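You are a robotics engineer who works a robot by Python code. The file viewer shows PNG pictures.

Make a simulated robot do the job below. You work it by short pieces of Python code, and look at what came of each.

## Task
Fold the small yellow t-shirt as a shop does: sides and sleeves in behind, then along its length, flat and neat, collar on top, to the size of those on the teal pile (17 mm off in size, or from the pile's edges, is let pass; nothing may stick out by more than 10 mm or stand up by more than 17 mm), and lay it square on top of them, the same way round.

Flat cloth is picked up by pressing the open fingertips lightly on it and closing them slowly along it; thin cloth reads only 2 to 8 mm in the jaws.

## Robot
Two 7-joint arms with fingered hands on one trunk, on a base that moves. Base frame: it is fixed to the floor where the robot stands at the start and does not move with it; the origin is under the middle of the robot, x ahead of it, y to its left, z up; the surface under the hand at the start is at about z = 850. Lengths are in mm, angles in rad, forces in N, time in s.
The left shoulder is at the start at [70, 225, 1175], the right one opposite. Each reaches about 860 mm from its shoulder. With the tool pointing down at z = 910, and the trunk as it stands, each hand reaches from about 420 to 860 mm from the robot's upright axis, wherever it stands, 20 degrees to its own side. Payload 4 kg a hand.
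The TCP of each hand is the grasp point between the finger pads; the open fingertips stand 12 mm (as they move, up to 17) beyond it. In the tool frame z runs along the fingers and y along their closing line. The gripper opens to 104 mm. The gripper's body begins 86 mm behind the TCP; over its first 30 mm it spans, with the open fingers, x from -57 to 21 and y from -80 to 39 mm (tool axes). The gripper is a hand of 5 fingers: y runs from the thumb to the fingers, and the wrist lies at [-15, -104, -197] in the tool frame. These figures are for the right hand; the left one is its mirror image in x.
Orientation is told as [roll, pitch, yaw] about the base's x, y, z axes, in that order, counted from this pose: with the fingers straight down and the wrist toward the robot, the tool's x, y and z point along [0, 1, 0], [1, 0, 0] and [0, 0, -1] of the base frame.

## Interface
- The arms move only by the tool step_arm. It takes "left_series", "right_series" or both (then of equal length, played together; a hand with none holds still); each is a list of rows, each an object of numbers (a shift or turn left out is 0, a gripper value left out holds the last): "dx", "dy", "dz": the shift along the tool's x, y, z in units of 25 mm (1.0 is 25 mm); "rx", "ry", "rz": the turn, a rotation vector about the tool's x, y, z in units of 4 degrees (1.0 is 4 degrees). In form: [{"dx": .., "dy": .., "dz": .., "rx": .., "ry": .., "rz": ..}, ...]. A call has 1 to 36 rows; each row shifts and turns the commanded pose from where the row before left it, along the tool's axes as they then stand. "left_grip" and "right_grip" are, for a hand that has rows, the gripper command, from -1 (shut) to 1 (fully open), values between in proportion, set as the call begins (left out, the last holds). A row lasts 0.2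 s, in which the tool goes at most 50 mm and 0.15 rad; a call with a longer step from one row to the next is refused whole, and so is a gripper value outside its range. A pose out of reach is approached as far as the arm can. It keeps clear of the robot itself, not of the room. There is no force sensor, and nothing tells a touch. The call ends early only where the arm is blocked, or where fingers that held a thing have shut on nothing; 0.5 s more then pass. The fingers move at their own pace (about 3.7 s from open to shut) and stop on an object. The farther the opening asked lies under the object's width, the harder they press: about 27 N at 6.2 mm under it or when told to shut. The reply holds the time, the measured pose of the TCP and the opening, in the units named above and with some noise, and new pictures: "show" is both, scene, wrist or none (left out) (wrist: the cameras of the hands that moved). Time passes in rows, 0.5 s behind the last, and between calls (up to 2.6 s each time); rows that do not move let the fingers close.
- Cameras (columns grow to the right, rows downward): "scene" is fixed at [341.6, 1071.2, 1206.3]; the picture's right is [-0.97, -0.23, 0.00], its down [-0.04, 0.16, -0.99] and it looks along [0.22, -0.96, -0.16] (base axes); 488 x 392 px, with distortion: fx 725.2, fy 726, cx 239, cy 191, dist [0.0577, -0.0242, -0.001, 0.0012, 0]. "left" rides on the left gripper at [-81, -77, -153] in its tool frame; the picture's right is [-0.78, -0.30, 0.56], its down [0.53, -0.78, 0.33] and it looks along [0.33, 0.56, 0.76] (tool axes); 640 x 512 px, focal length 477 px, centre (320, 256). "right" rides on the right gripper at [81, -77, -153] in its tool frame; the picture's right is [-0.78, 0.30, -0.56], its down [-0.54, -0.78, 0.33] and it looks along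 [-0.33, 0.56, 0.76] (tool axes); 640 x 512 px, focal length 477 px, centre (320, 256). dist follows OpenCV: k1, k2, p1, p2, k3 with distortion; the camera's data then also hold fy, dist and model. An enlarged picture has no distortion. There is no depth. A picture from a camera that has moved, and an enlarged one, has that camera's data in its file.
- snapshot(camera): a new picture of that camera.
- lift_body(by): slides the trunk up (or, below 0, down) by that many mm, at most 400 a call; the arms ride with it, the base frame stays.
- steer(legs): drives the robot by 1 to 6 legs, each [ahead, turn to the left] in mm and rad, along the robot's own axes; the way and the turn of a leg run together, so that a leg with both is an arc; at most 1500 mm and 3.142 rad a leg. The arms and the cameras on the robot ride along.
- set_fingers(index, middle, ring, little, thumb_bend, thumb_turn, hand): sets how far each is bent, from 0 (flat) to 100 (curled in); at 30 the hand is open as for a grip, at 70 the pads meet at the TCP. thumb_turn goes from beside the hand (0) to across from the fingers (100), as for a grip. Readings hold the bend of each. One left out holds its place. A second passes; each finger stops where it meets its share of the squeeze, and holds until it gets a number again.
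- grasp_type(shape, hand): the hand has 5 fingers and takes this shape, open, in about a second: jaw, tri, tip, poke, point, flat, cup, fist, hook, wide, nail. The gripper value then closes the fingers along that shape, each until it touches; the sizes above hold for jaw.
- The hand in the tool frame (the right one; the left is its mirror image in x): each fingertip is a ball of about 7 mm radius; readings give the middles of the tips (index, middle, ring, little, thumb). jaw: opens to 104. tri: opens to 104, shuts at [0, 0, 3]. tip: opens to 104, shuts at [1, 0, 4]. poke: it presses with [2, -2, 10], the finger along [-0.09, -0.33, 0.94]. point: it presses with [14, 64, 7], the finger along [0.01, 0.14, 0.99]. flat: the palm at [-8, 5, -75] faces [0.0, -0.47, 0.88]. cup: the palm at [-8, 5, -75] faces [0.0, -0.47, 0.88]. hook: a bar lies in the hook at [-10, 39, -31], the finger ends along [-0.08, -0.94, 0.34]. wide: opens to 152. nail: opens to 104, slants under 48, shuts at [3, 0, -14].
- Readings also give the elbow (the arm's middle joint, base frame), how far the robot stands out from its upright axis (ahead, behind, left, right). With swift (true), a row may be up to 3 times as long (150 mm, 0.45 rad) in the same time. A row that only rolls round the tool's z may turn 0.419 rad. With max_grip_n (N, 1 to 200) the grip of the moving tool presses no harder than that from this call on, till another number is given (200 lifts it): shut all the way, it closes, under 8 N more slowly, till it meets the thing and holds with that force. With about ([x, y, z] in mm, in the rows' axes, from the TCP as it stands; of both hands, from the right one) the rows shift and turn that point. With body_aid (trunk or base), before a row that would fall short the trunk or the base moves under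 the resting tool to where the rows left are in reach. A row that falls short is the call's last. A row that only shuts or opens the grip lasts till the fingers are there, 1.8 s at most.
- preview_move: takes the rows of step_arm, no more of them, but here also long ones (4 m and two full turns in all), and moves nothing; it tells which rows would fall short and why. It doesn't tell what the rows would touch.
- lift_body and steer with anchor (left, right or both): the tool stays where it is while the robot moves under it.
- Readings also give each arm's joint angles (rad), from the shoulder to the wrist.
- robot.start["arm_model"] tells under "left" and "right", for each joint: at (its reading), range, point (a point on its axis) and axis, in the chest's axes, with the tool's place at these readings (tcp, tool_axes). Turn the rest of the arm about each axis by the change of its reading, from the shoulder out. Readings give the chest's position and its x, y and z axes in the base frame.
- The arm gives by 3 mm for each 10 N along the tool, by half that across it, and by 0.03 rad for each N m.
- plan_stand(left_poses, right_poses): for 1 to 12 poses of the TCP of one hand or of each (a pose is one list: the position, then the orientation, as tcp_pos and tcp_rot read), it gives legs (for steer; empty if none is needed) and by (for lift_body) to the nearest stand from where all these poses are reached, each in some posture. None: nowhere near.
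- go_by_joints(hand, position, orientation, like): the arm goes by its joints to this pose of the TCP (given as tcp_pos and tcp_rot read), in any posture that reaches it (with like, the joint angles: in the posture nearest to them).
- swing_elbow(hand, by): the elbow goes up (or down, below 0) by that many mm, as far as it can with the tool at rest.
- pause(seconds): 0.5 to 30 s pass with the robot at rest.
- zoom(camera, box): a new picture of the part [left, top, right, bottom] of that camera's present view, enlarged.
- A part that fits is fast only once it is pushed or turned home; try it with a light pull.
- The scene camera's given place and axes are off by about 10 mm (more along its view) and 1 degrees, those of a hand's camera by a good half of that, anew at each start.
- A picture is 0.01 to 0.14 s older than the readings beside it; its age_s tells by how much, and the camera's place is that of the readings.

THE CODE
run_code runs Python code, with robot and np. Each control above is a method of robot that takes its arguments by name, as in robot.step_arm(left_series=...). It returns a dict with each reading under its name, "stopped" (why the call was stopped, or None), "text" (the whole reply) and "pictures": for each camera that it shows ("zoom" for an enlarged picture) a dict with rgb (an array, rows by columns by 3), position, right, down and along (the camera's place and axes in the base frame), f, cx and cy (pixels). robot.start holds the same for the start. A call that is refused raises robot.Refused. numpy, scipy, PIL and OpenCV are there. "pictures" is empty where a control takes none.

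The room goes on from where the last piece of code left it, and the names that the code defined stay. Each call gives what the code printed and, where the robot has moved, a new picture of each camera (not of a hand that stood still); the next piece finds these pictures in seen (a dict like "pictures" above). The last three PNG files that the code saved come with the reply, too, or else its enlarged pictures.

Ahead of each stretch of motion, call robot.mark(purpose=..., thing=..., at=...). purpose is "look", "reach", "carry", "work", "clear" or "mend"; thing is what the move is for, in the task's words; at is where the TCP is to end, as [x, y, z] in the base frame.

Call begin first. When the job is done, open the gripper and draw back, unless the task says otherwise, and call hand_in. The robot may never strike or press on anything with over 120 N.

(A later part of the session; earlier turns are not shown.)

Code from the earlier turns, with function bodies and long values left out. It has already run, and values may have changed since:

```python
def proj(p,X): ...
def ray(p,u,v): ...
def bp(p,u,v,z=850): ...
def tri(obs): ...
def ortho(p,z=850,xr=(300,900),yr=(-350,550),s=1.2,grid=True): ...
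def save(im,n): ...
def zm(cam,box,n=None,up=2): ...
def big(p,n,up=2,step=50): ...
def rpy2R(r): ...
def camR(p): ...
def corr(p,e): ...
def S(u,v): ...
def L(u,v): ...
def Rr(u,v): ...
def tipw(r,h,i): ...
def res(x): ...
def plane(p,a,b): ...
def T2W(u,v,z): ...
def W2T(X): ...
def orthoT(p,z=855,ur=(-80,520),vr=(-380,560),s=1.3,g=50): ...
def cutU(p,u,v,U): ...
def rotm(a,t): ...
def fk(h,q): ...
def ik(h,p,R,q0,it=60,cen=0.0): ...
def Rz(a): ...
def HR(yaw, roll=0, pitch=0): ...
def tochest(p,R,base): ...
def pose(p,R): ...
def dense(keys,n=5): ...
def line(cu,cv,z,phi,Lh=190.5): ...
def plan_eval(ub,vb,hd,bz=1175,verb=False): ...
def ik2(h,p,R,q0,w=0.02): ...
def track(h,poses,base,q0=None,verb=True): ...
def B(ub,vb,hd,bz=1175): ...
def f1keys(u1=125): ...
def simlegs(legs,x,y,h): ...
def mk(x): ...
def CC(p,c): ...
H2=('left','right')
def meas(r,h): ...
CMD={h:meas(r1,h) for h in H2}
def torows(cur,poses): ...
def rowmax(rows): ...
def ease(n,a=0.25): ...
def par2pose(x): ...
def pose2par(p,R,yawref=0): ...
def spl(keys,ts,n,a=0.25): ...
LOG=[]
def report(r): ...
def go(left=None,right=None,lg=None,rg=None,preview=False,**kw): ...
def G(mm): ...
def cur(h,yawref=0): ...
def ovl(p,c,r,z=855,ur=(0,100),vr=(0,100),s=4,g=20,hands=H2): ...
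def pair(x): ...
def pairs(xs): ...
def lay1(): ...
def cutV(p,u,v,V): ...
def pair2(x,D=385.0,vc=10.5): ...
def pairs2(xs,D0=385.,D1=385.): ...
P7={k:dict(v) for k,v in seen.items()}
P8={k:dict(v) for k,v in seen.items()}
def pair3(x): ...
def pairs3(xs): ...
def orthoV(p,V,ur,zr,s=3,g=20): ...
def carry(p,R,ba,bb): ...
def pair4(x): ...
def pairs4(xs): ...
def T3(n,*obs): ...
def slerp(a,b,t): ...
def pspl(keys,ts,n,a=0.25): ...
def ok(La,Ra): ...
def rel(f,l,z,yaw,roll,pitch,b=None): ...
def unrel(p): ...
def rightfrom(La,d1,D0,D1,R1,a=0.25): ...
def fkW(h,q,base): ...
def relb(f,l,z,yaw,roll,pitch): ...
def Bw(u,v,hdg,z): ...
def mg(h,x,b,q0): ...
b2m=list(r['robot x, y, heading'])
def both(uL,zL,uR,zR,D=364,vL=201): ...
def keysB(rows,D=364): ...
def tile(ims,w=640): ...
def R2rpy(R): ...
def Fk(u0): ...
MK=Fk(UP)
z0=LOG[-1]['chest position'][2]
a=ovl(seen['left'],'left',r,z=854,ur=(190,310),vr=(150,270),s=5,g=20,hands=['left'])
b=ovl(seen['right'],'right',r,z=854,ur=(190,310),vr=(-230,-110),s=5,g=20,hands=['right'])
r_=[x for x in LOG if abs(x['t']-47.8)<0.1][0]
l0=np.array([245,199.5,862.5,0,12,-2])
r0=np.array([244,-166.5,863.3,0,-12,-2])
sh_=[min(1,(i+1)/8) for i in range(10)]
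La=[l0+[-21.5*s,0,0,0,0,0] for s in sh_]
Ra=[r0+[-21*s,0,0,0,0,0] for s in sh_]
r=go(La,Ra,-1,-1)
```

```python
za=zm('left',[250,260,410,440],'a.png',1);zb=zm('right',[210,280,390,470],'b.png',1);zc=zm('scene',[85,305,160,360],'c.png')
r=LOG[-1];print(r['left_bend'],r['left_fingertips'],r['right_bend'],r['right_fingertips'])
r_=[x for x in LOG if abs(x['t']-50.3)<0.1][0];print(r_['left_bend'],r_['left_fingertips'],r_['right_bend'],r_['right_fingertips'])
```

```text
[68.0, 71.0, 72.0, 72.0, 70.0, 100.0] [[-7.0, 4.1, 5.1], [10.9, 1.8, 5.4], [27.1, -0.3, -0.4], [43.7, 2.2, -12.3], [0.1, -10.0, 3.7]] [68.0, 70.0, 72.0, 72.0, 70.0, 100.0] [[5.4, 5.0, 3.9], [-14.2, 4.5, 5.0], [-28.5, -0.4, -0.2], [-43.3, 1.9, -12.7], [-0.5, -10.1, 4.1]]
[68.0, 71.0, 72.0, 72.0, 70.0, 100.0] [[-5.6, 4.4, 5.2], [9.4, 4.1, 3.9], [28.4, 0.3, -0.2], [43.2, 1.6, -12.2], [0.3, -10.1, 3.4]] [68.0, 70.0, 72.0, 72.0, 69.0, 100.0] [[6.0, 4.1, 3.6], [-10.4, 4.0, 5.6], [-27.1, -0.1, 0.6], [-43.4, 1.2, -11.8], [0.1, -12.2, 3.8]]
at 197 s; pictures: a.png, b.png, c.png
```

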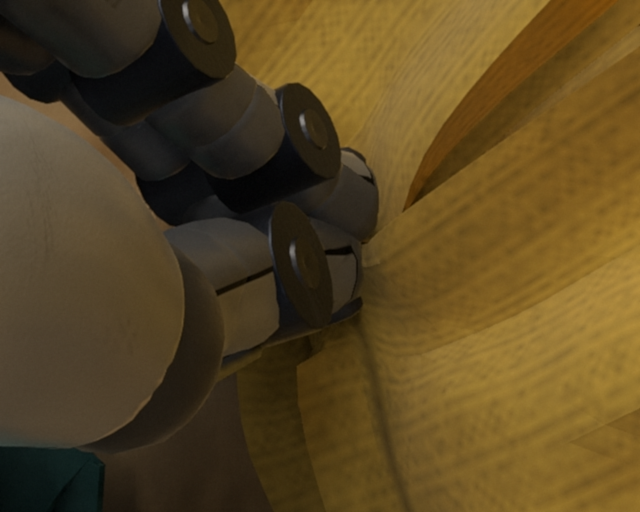

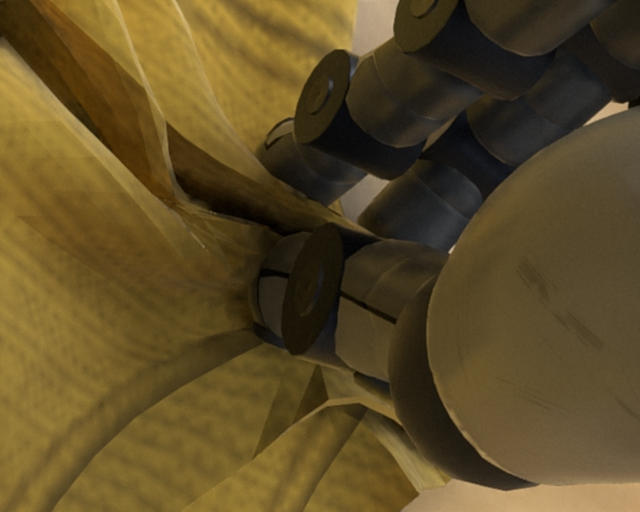

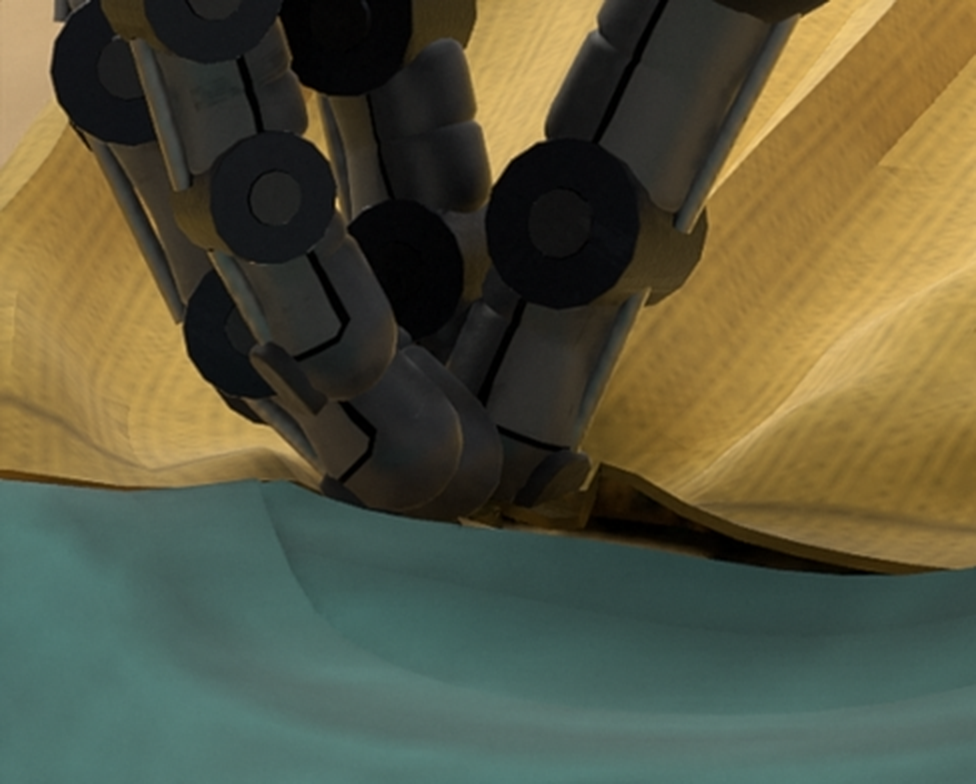

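```python
robot.mark(purpose='mend',thing='yellow t-shirt: hem pinch missed, spread the cloth and pinch again',at=T2W(245,199.5,862.5).tolist())
l1=cur('left');La=[l1+[21.5*s,0,0.5,0,0,0] for s in sh_]
r=go(La,None,G(46))
za=zm('left',[220,230,420,470],'a.png',1);zc=zm('scene',[30,290,190,365],'c.png')
```

```text
t 199.3 stopped None
left meas [244.1 199.2 863.7  -0.   12.1  -2.1] meas-cmd [-0.9 -0.3  0.7 -0.   0.1 -0.1] open 17.1 q [1.04, 0.34, -1.27, 1.31, 0.4, -1.28, 0.94]
right meas [ 223.8 -165.7  864.4   -0.1  -11.9   -2.1] meas-cmd [ 0.8  0.8  1.1 -0.1  0.1 -0.1] open 0.0 q [1.43, 0.7, -1.9, 1.5, 0.69, -0.95, 1.2]
at 200 s; pictures: scene, left, a.png, c.png
```

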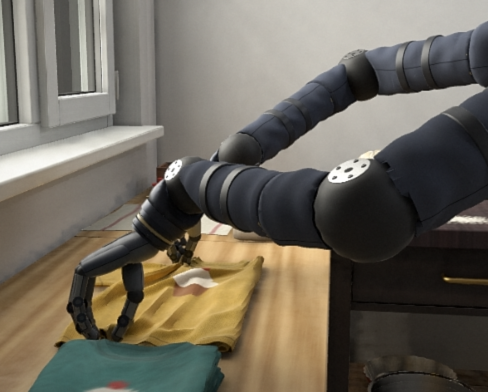

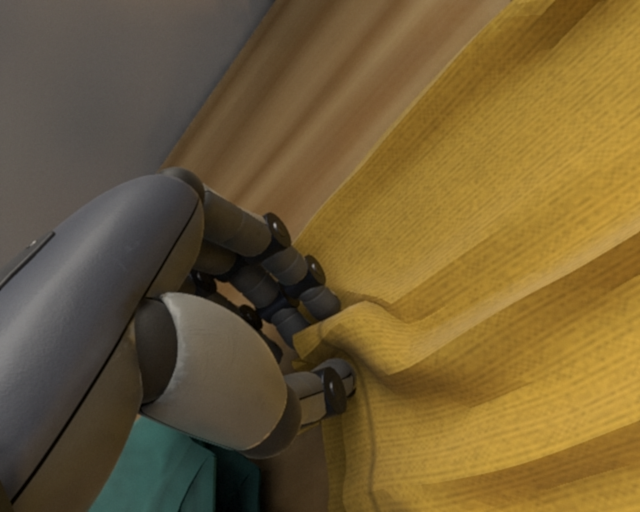

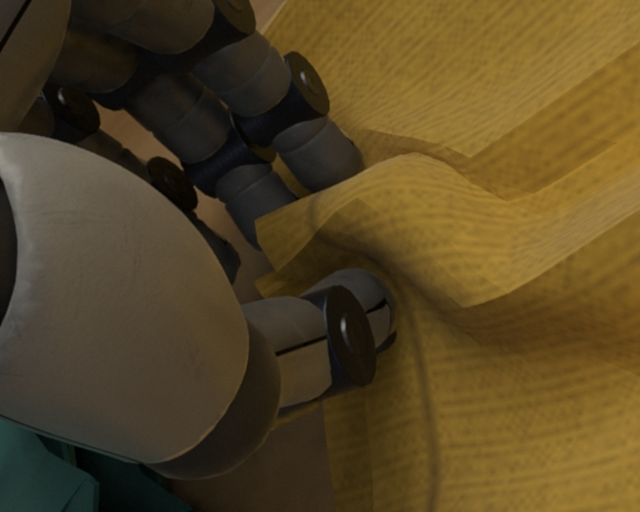

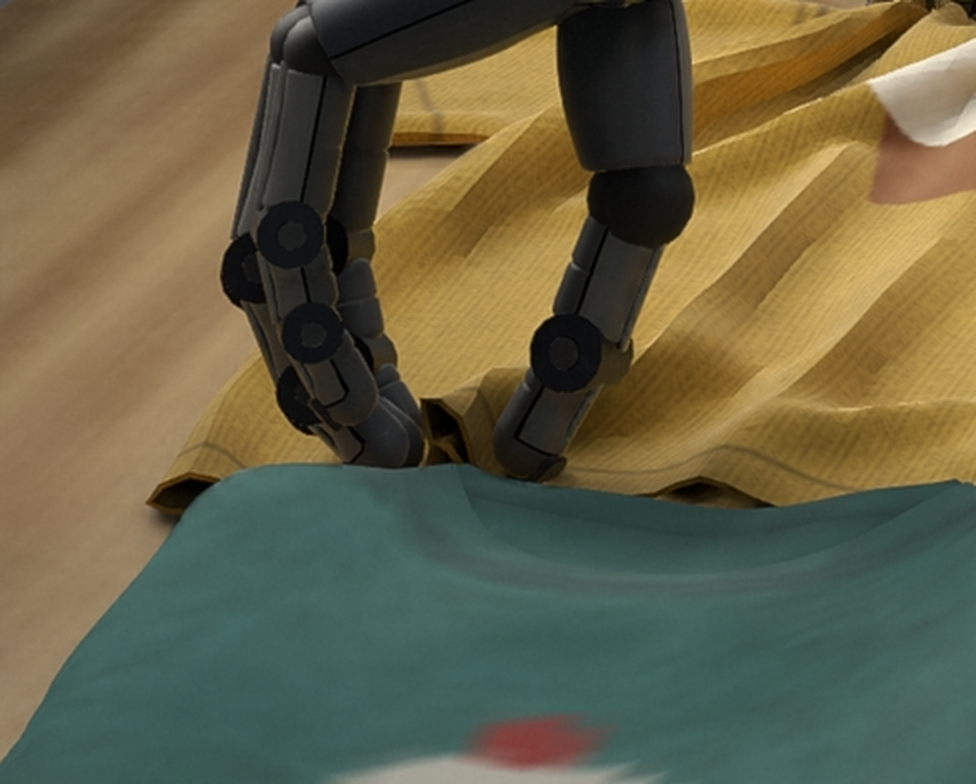

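```python
l1=cur('left');print(l1.round(1))
La=[l1+[0,0,4,0,0,0],l1+[-1,0,8,0,0,0],l1+[-4,0,9,0,0,0],l1+[-8,0,8,0,0,0],l1+[-9.5,0,5,0,0,0],l1+[-9.5,0,1,0,0,0]]
r=go(La,None,G(31))
print([W2T(tipw(r,'left',i)).round(1).tolist() for i in range(5)])
za=zm('left',[220,230,420,470],'a.png',1);zc=zm('scene',[30,300,250,375],'c.png')
p=CC(zc,'scene');print(p['rgb'].shape)
```

```text
[245.  199.5 863.    0.   12.   -2. ]
t 201.2 stopped None
left meas [234.8 199.4 864.3   0.1  12.1  -2. ] meas-cmd [-0.7 -0.1  0.3  0.1  0.1 -0. ] open 31.1 q [1.04, 0.36, -1.29, 1.35, 0.4, -1.3, 0.97]
right meas [ 223.8 -165.7  864.4   -0.1  -11.9   -2.1] meas-cmd [ 0.8  0.8  1.1 -0.1  0.1 -0.1] open 0.0 q [1.43, 0.7, -1.9, 1.5, 0.69, -0.95, 1.2]
[[256.8, 193.9, 860.2], [256.8, 210.9, 863.7], [257.5, 227.1, 870.8], [258.6, 239.1, 885.3], [211.6, 199.8, 861.1]]
(392, 488, 3)
at 201 s; pictures: scene, left, a.png, c.png
```

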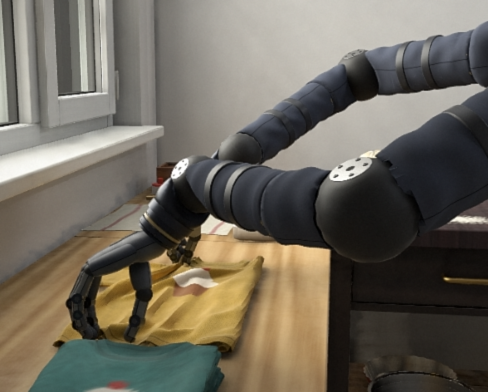

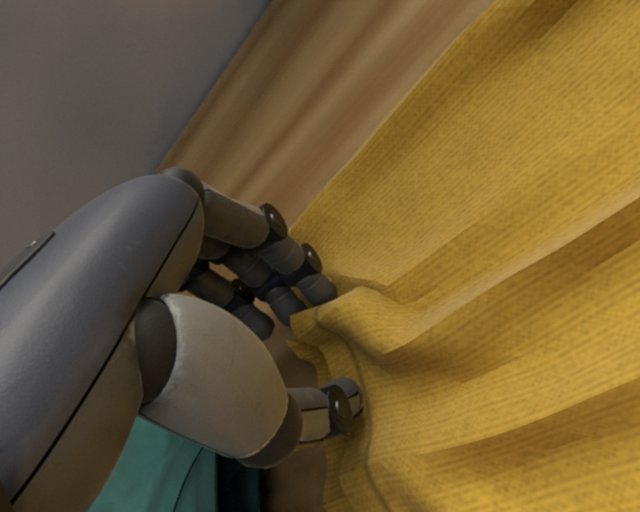

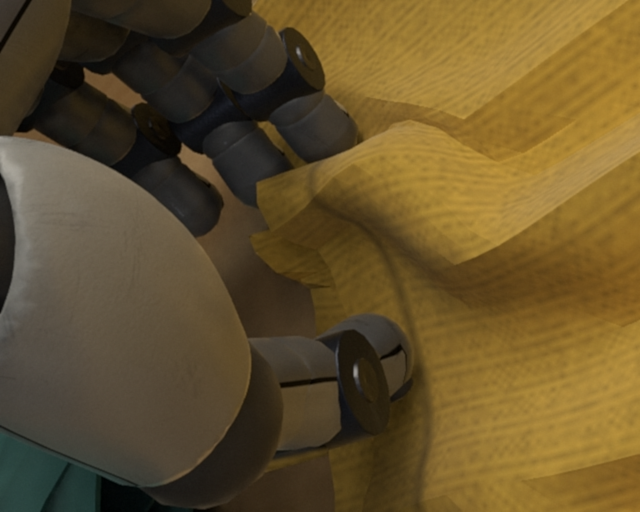

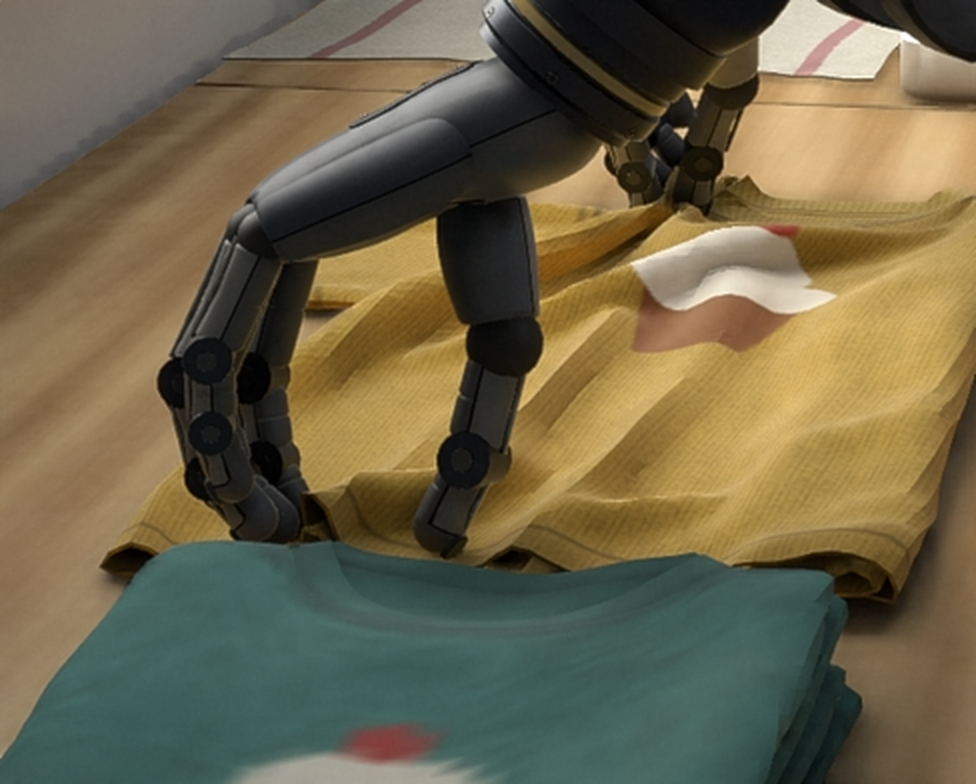

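```python
r=LOG[-1]
a=ovl(seen['left'],'left',r,z=856,ur=(180,320),vr=(140,260),s=5,g=20,hands=['left'])
b=orthoT(p,z=856,ur=(50,330),vr=(120,260),s=2.5,g=20)
save(np.hstack([a,b]),'a.png')
print(cutV(p,103/2,560/2,212),cutV(p,905/2,575/2,224),cutV(p,312/2,495/2,212),cutV(p,515/2,548/2,212))
```

```text
[306. 212. 853.] [ 72. 224. 866.] [244. 212. 876.] [185. 212. 863.]
at 201 s; pictures: a.png
```

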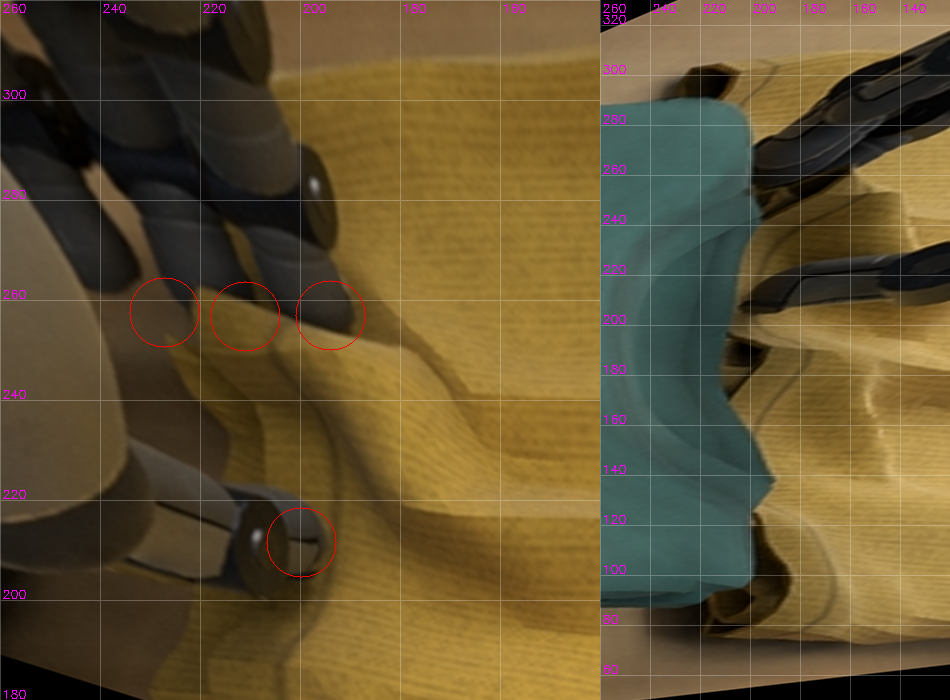

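```python
l1=cur('left');l0=np.array([233,192.5,862.5,0,12,-2])
La=[l1+[0,0,5,0,0,0],l1+[-1,-3,8,0,0,0],l0+[0,0,9,0,0,0],l0+[0,0,4,0,0,0],l0]
r=go(La,None,G(36))
La=[l0+[-15*min(1,(i+1)/7),0,0,0,0,0] for i in range(9)]
r=go(La,None,-1)
za=zm('left',[220,230,420,470],'a.png',1);zc=zm('scene',[60,295,190,365],'c.png')
```

```text
t 202.5 stopped None
left meas [232.5 192.9 863.7   0.1  12.1  -2.1] meas-cmd [-0.5  0.4  1.2  0.1  0.1 -0.1] open 37.0 q [1.04, 0.35, -1.29, 1.35, 0.39, -1.31, 0.97]
right meas [ 223.8 -165.7  864.4   -0.1  -11.9   -2.1] meas-cmd [ 0.8  0.8  1.1 -0.1  0.1 -0.1] open 0.0 q [1.43, 0.7, -1.9, 1.5, 0.69, -0.95, 1.2]
t 204.6 stopped None
left meas [217.8 192.4 864.8   0.1  12.1  -2.2] meas-cmd [-0.2 -0.1  2.3  0.1  0.1 -0.2] open 0.0 q [1.02, 0.38, -1.29, 1.42, 0.38, -1.34, 1.0]
right meas [ 223.6 -165.8  864.4   -0.1  -11.9   -2.1] meas-cmd [ 0.6  0.7  1.1 -0.1  0.1 -0.1] open 0.0 q [1.43, 0.7, -1.9, 1.5, 0.69, -0.95, 1.2]
at 205 s; pictures: scene, left, a.png, c.png
```

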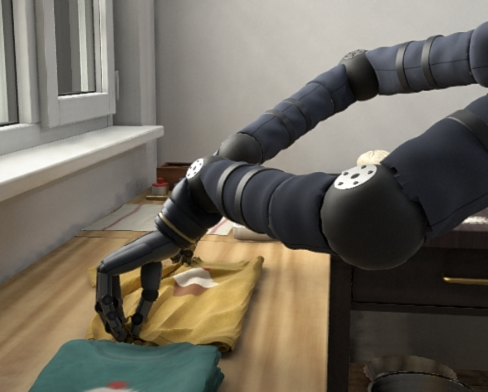

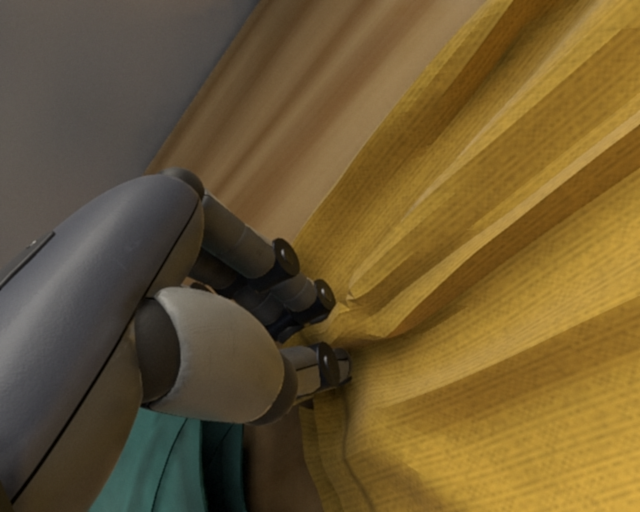

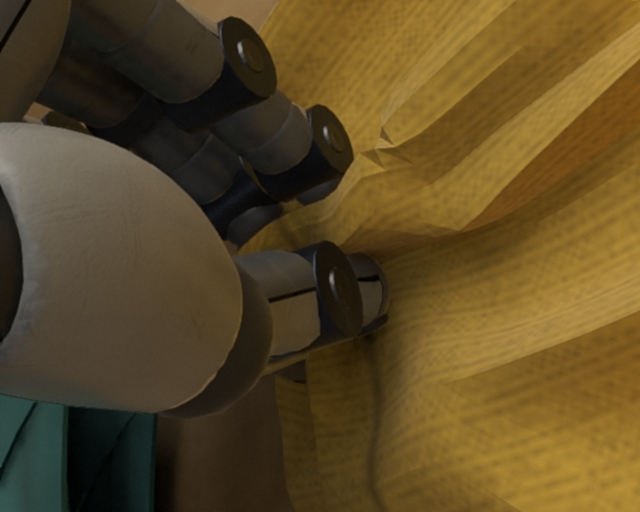

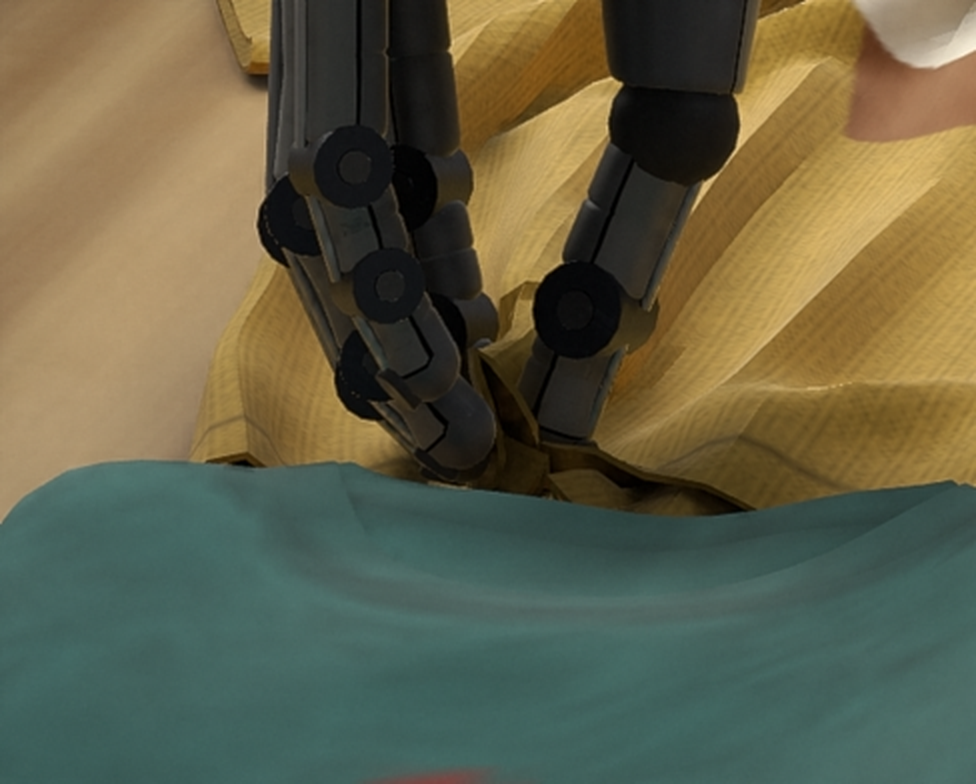

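```python
l0=cur('left');r0=cur('right');print(l0,r0)
M0=np.array([l0[0],l0[2],r0[0],r0[2],0]);D0=np.linalg.norm(CMD['left'][0]-CMD['right'][0]);vc0=(l0[1]+r0[1])/2;print(D0,vc0)
n=20;X=spl([M0,MK[1]+[-2,0,0,0,0],MK[2],MK[3]],[0,0.22,0.62,1],n,0.25);e_=ease(n,0.25)
Ds=D0+(381-D0)*np.clip((e_-0.03)/0.6,0,1);vcs=vc0+(15-vc0)*np.clip(e_/0.6,0,1)
PP=[pair2(x,D_,v_) for x,D_,v_ in zip(X,Ds,vcs)];La=[a for a,b in PP];Ra=[b for a,b in PP]
print(np.round(La[::3]),np.round(Ra[::3]))
if ok(La,Ra):
    robot.mark(purpose='work',thing='yellow t-shirt: fold the far side and sleeve in behind',at=T2W(232,206,871).tolist())
    r=go(La,Ra);z_=zm('scene',[60,170,320,380],'z.png');p=CC(z_,'scene')
```

```text
[218.  192.5 862.5   0.   12.   -2. ] [ 223.  -166.5  863.3    0.   -12.    -2. ]
359.03570853050263 13.000000000000014
[[218. 193. 863.   1.  12.  -2.]
 [212. 194. 875.  -0.  11.   3.]
 [198. 198. 896.  -3.  10.  11.]
 [181. 202. 915.  -5.   8.  19.]
 [165. 203. 933.  -9.   5.  25.]
 [151. 201. 948. -13.   2.  28.]
 [143. 200. 955. -15.  -0.  29.]] [[ 222. -166.  864.    1.  -12.   -2.]
 [ 210. -168.  881.   -0.  -13.    3.]
 [ 184. -170.  912.   -3.  -14.   11.]
 [ 155. -173.  942.   -5.  -16.   19.]
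 [ 125. -173.  974.   -9.  -19.   25.]
 [  97. -171. 1007.  -13.  -22.   28.]
 [  82. -170. 1024.  -15.  -24.   29.]]
left 20 [8.719 0.052]
right 20 [14.921  0.052]
t 209.1 stopped None
left meas [143.2 199.8 954.9 -15.7  -0.1  29.8] meas-cmd [ 0.2  0.1 -0.1 -0.1  0.1  0.2] open 0.0 q [1.17, 0.41, -1.08, 1.39, 1.07, -1.69, 0.55]
right meas [  81.8 -169.8 1024.1  -15.3  -23.9   29.8] meas-cmd [ 0.8 -0.1 -0.9  0.3  0.3  0.2] open 0.0 q [1.79, 0.72, -1.85, 1.7, 1.45, -1.68, 0.98]
at 209 s; pictures: scene, right, left, z.png
```

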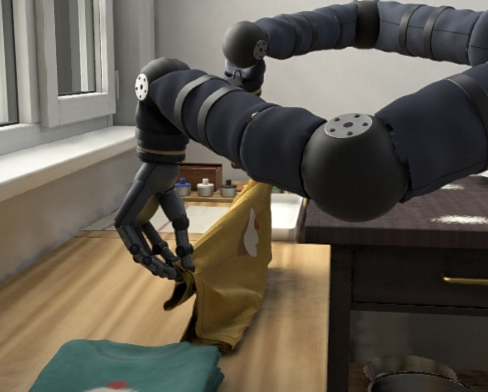

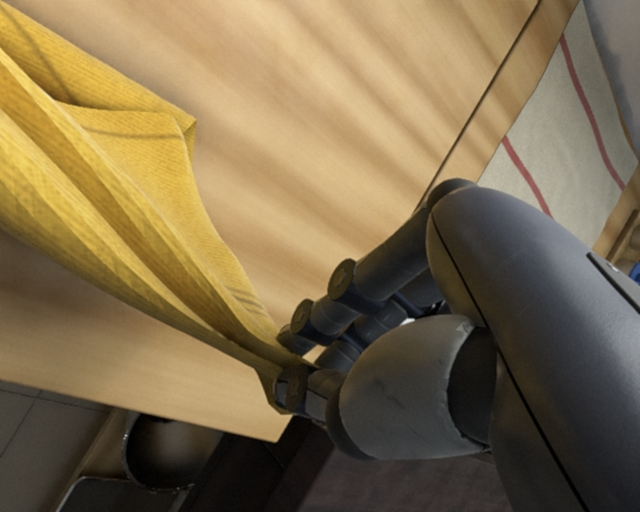

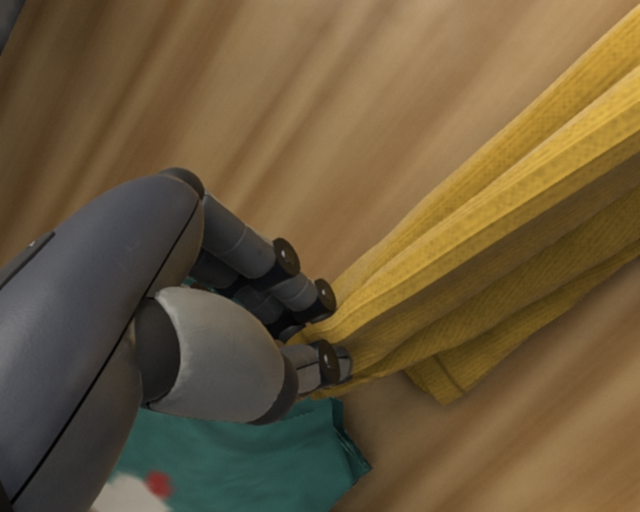

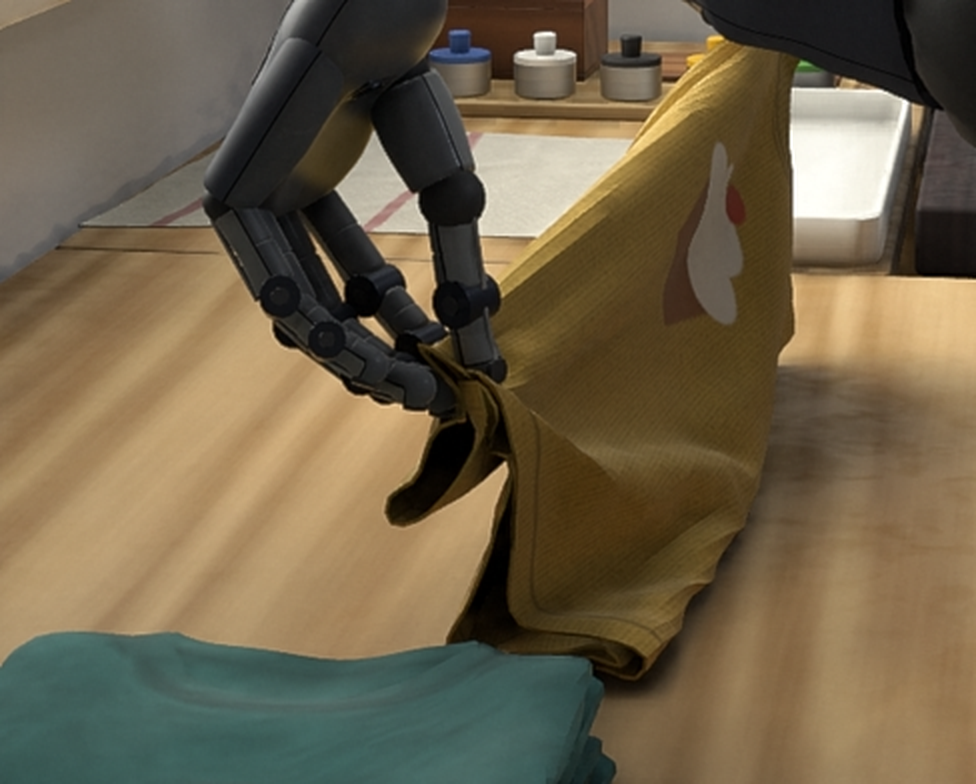

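```python
now={k:v for k,v in seen.items()}
ims=[P7[c_]['rgb'] for c_ in('scene','right','left')]+[P8[c_]['rgb'] for c_ in('scene','right','left')]+[now[c_]['rgb'] for c_ in('scene','right','left')]
save(tile(ims),'a.png')
zb=zm('right',[0,0,300,300],'b.png')
pr_=CC(now['right'],'right');print(W2T(bp(pr_,195,122,853)),W2T(bp(pr_,188,150,853)),W2T(pr_['position']))
```

```text
[ 153.95863062 -148.69839771  853.        ] [ 136.78137179 -154.2501294   853.        ] [ 111.85179219  -38.59561769 1153.49494414]
at 210 s; pictures: a.png, b.png
```

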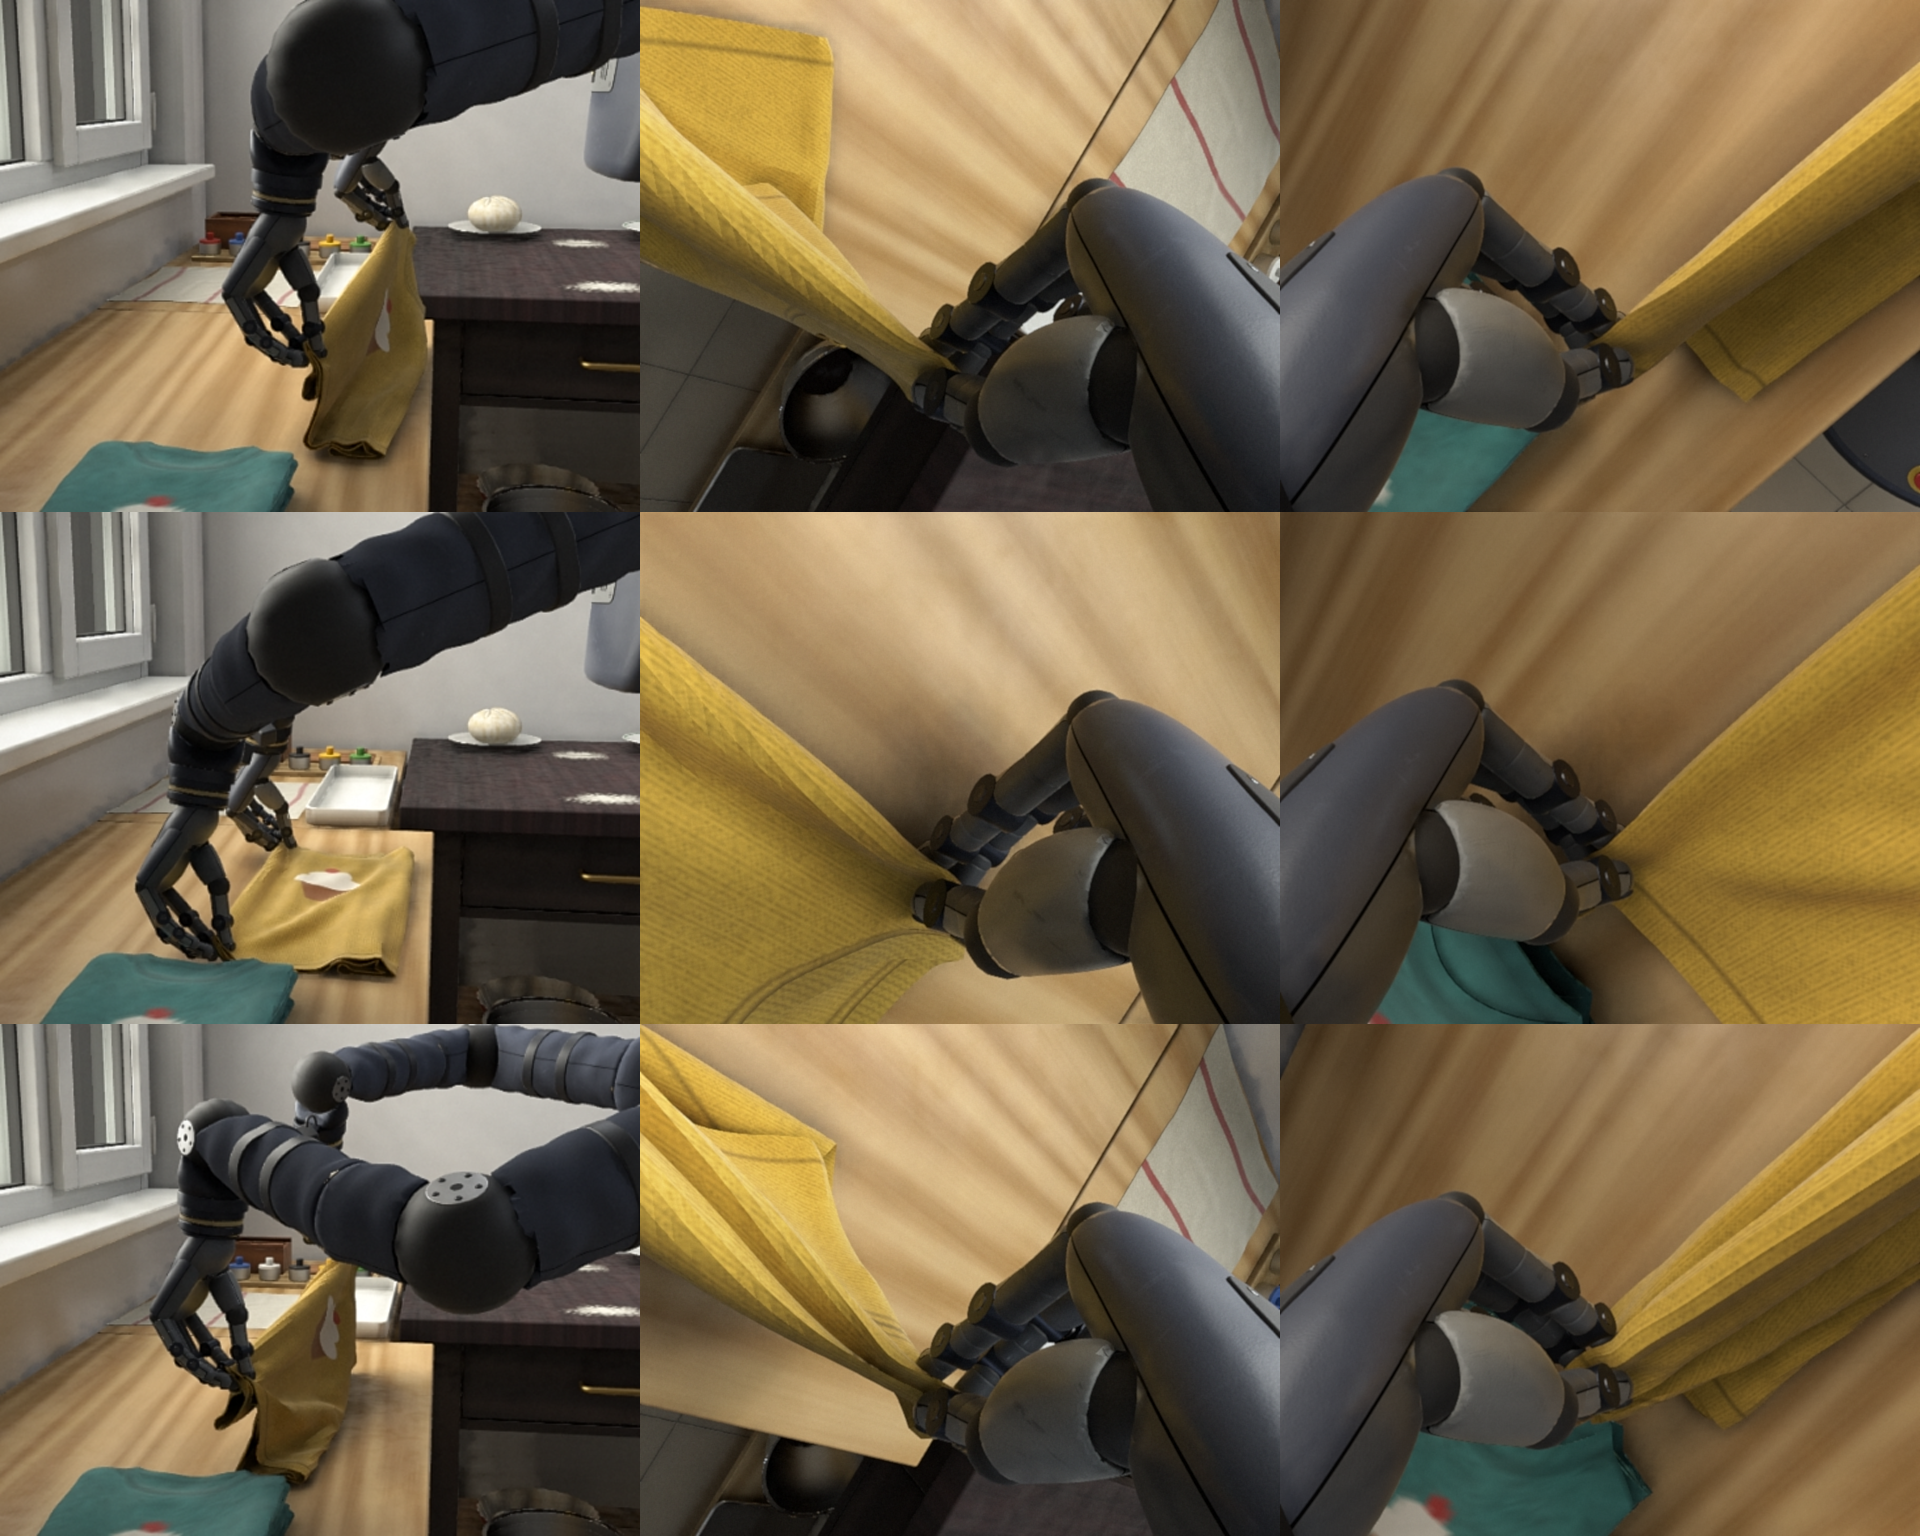

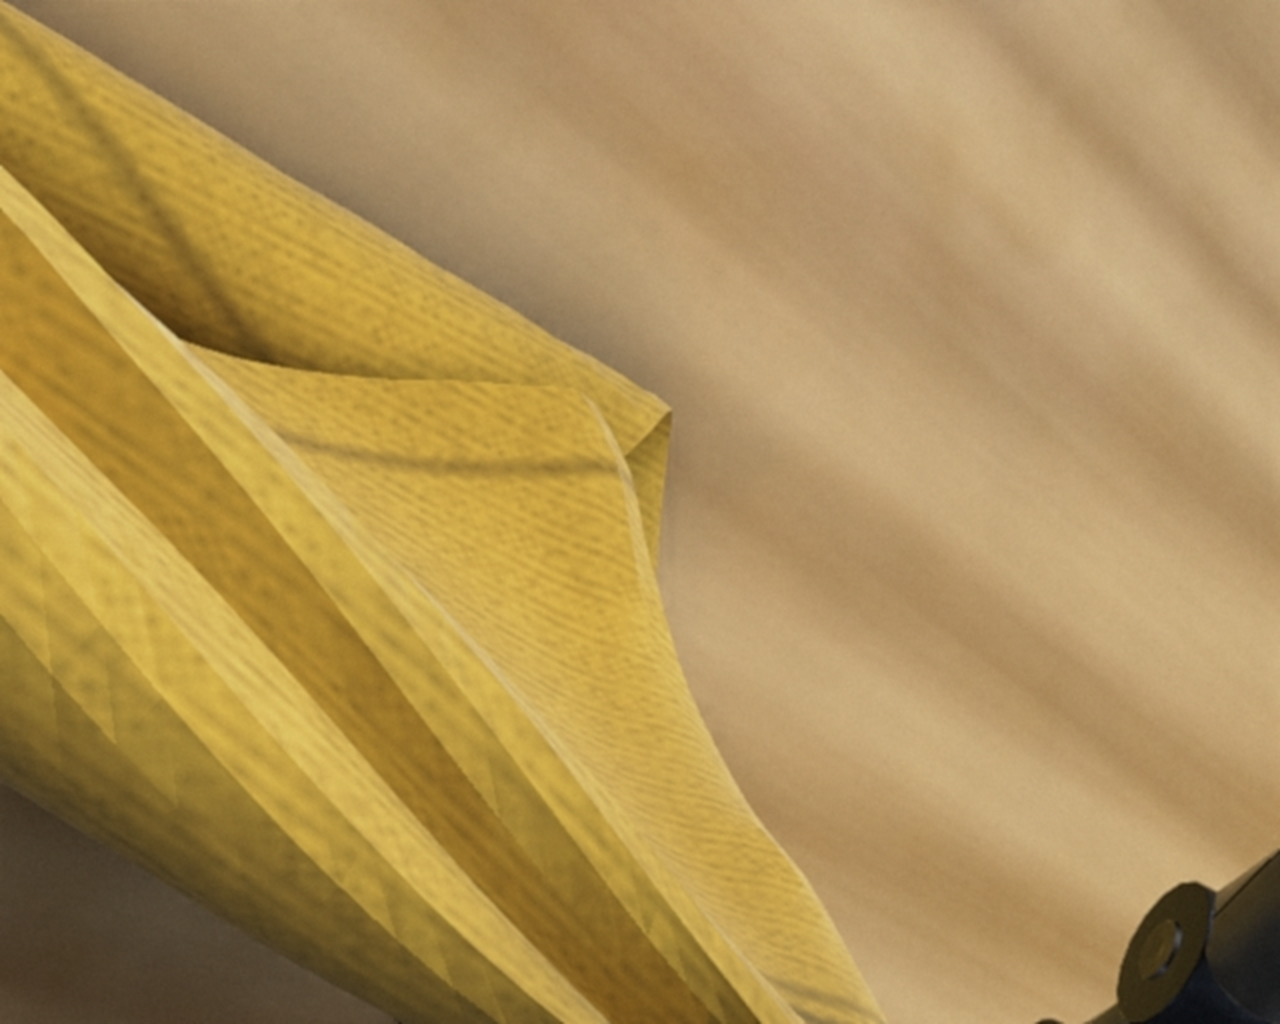

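```python
Xh=np.array([-58,1222,-58,1222,28])
n=22;X=spl([MK[3],[70,1075,35,1115,31],Xh],[0,0.45,1],n,0.25)
PP=[pair2(x,381,15) for x in X];La=[a for a,b in PP];Ra=[b for a,b in PP]
r=LOG[-1];b=(b2m[0],b2m[1],b2m[2],r['chest position'][2])
for h,P_ in(('left',La),('right',Ra)):
    q,o=track(h,[par2pose(x) for x in P_[::3]+P_[-1:]],b,np.array(r[h+'_joint angles']),verb=False);print(h,np.round([x[2] for x in o],2),q.round(2))
if ok(La,Ra):
    robot.mark(purpose='mend',thing='yellow t-shirt: near sleeve lay doubled, hang the shirt to open it',at=T2W(-58,205,1222).tolist())
    r=go(La,Ra);z_=zm('scene',[200,0,450,300],'z.png');p=CC(z_,'scene')
```

```text
left [0.5  0.53 0.53 0.53 0.53 0.53 0.48 0.44 0.44] [ 2.52  0.55 -1.92  1.99  2.12 -1.57  1.15]
right [0.46 0.46 0.45 0.44 0.42 0.38 0.33 0.3  0.3 ] [ 2.61  0.97 -2.06  2.08  1.98 -1.7   0.87]
left 22 [22.09   0.017]
right 22 [16.195  0.017]
t 214.4 stopped None
left meas [ -57.3  205.2 1222.5   -0.1   11.9   26. ] meas-cmd [ 0.7 -0.3  0.5 -0.1 -0.1  0. ] open 0.0 q [2.23, 0.6, -1.59, 2.0, 1.99, -1.8, 1.27]
right meas [ -56.2 -175.7 1221.4   -0.3  -12.    26.3] meas-cmd [ 1.8 -0.2 -0.6 -0.3 -0.   0.3] open 0.0 q [2.33, 1.01, -1.72, 2.08, 1.91, -1.86, 0.94]
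at 214 s; pictures: scene, right, left, z.png
```

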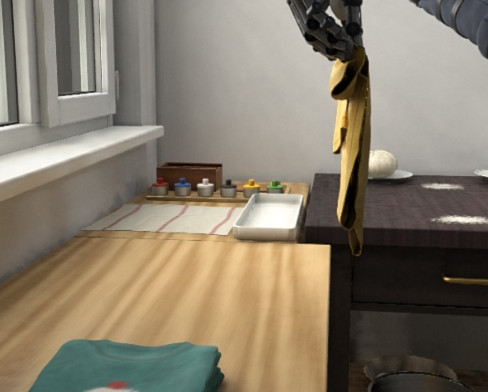

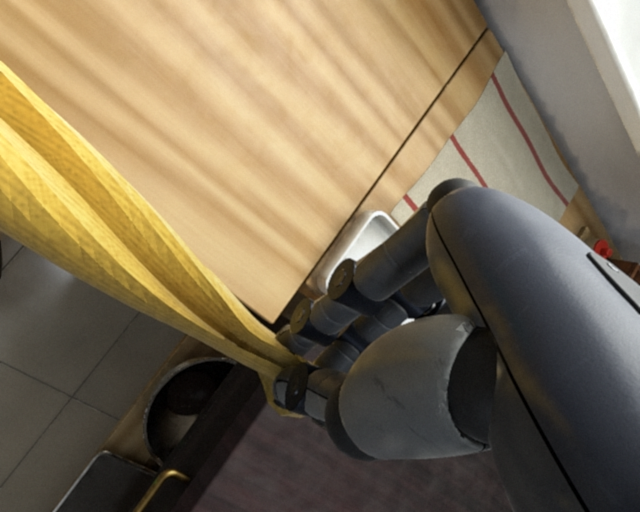

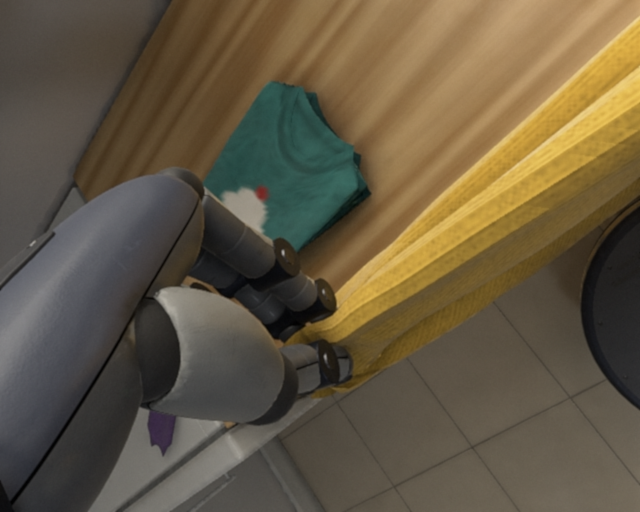

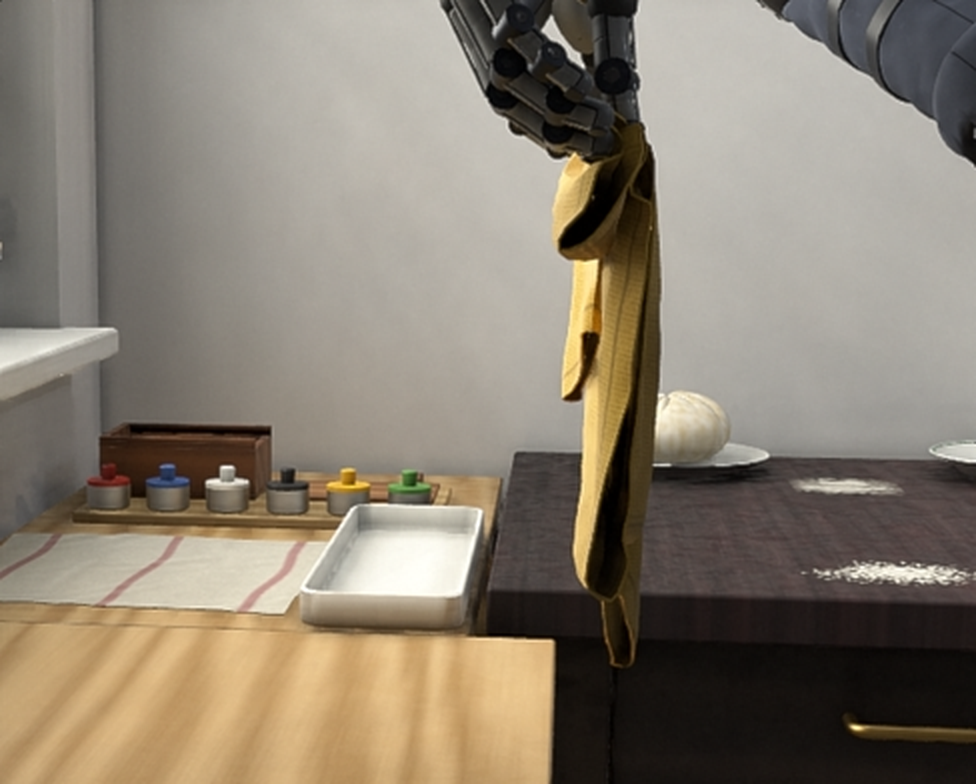

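```python
KX=[Xh]+[np.array([u,z,u,z,pi_]) for u,z,pi_ in[(-53,1105,28),(-35,1032,28),(15,1004,29),(80,950,30),(135,902,31)]]
d_=np.r_[0,np.cumsum([np.hypot(*(b_-a_)[:2]) for a_,b_ in zip(KX,KX[1:])])]
n=26;X=spl(KX,d_,n,0.2);e_=ease(n,0.2)
PP=[pair2(x,381,15-4*min(1,s*2)) for x,s in zip(X,e_)];La=[a for a,b in PP];Ra=[b for a,b in PP]
if ok(La,Ra):
    robot.mark(purpose='work',thing='yellow t-shirt: fold the far side and sleeve in behind',at=T2W(238,201,871).tolist())
    r=go(La,Ra);z_=zm('scene',[130,200,370,392],'z.png');p=CC(z_,'scene')
```

```text
left 26 [21.671  0.008]
right 26 [21.671  0.008]
t 221.2 stopped None
left meas [135.  200.5 901.7  -0.1  12.1  28.8] meas-cmd [ 0.  -1.  -0.3 -0.1  0.1 -0.2] open 0.0 q [1.6, 0.36, -1.95, 1.38, 1.44, -1.28, 0.96]
right meas [ 135.  -179.2  900.    -0.   -12.1   29. ] meas-cmd [ 0.   0.3 -2.  -0.  -0.1 -0. ] open 0.0 q [1.63, 0.69, -2.0, 1.47, 1.42, -1.2, 0.73]
at 221 s; pictures: scene, right, left, z.png
```

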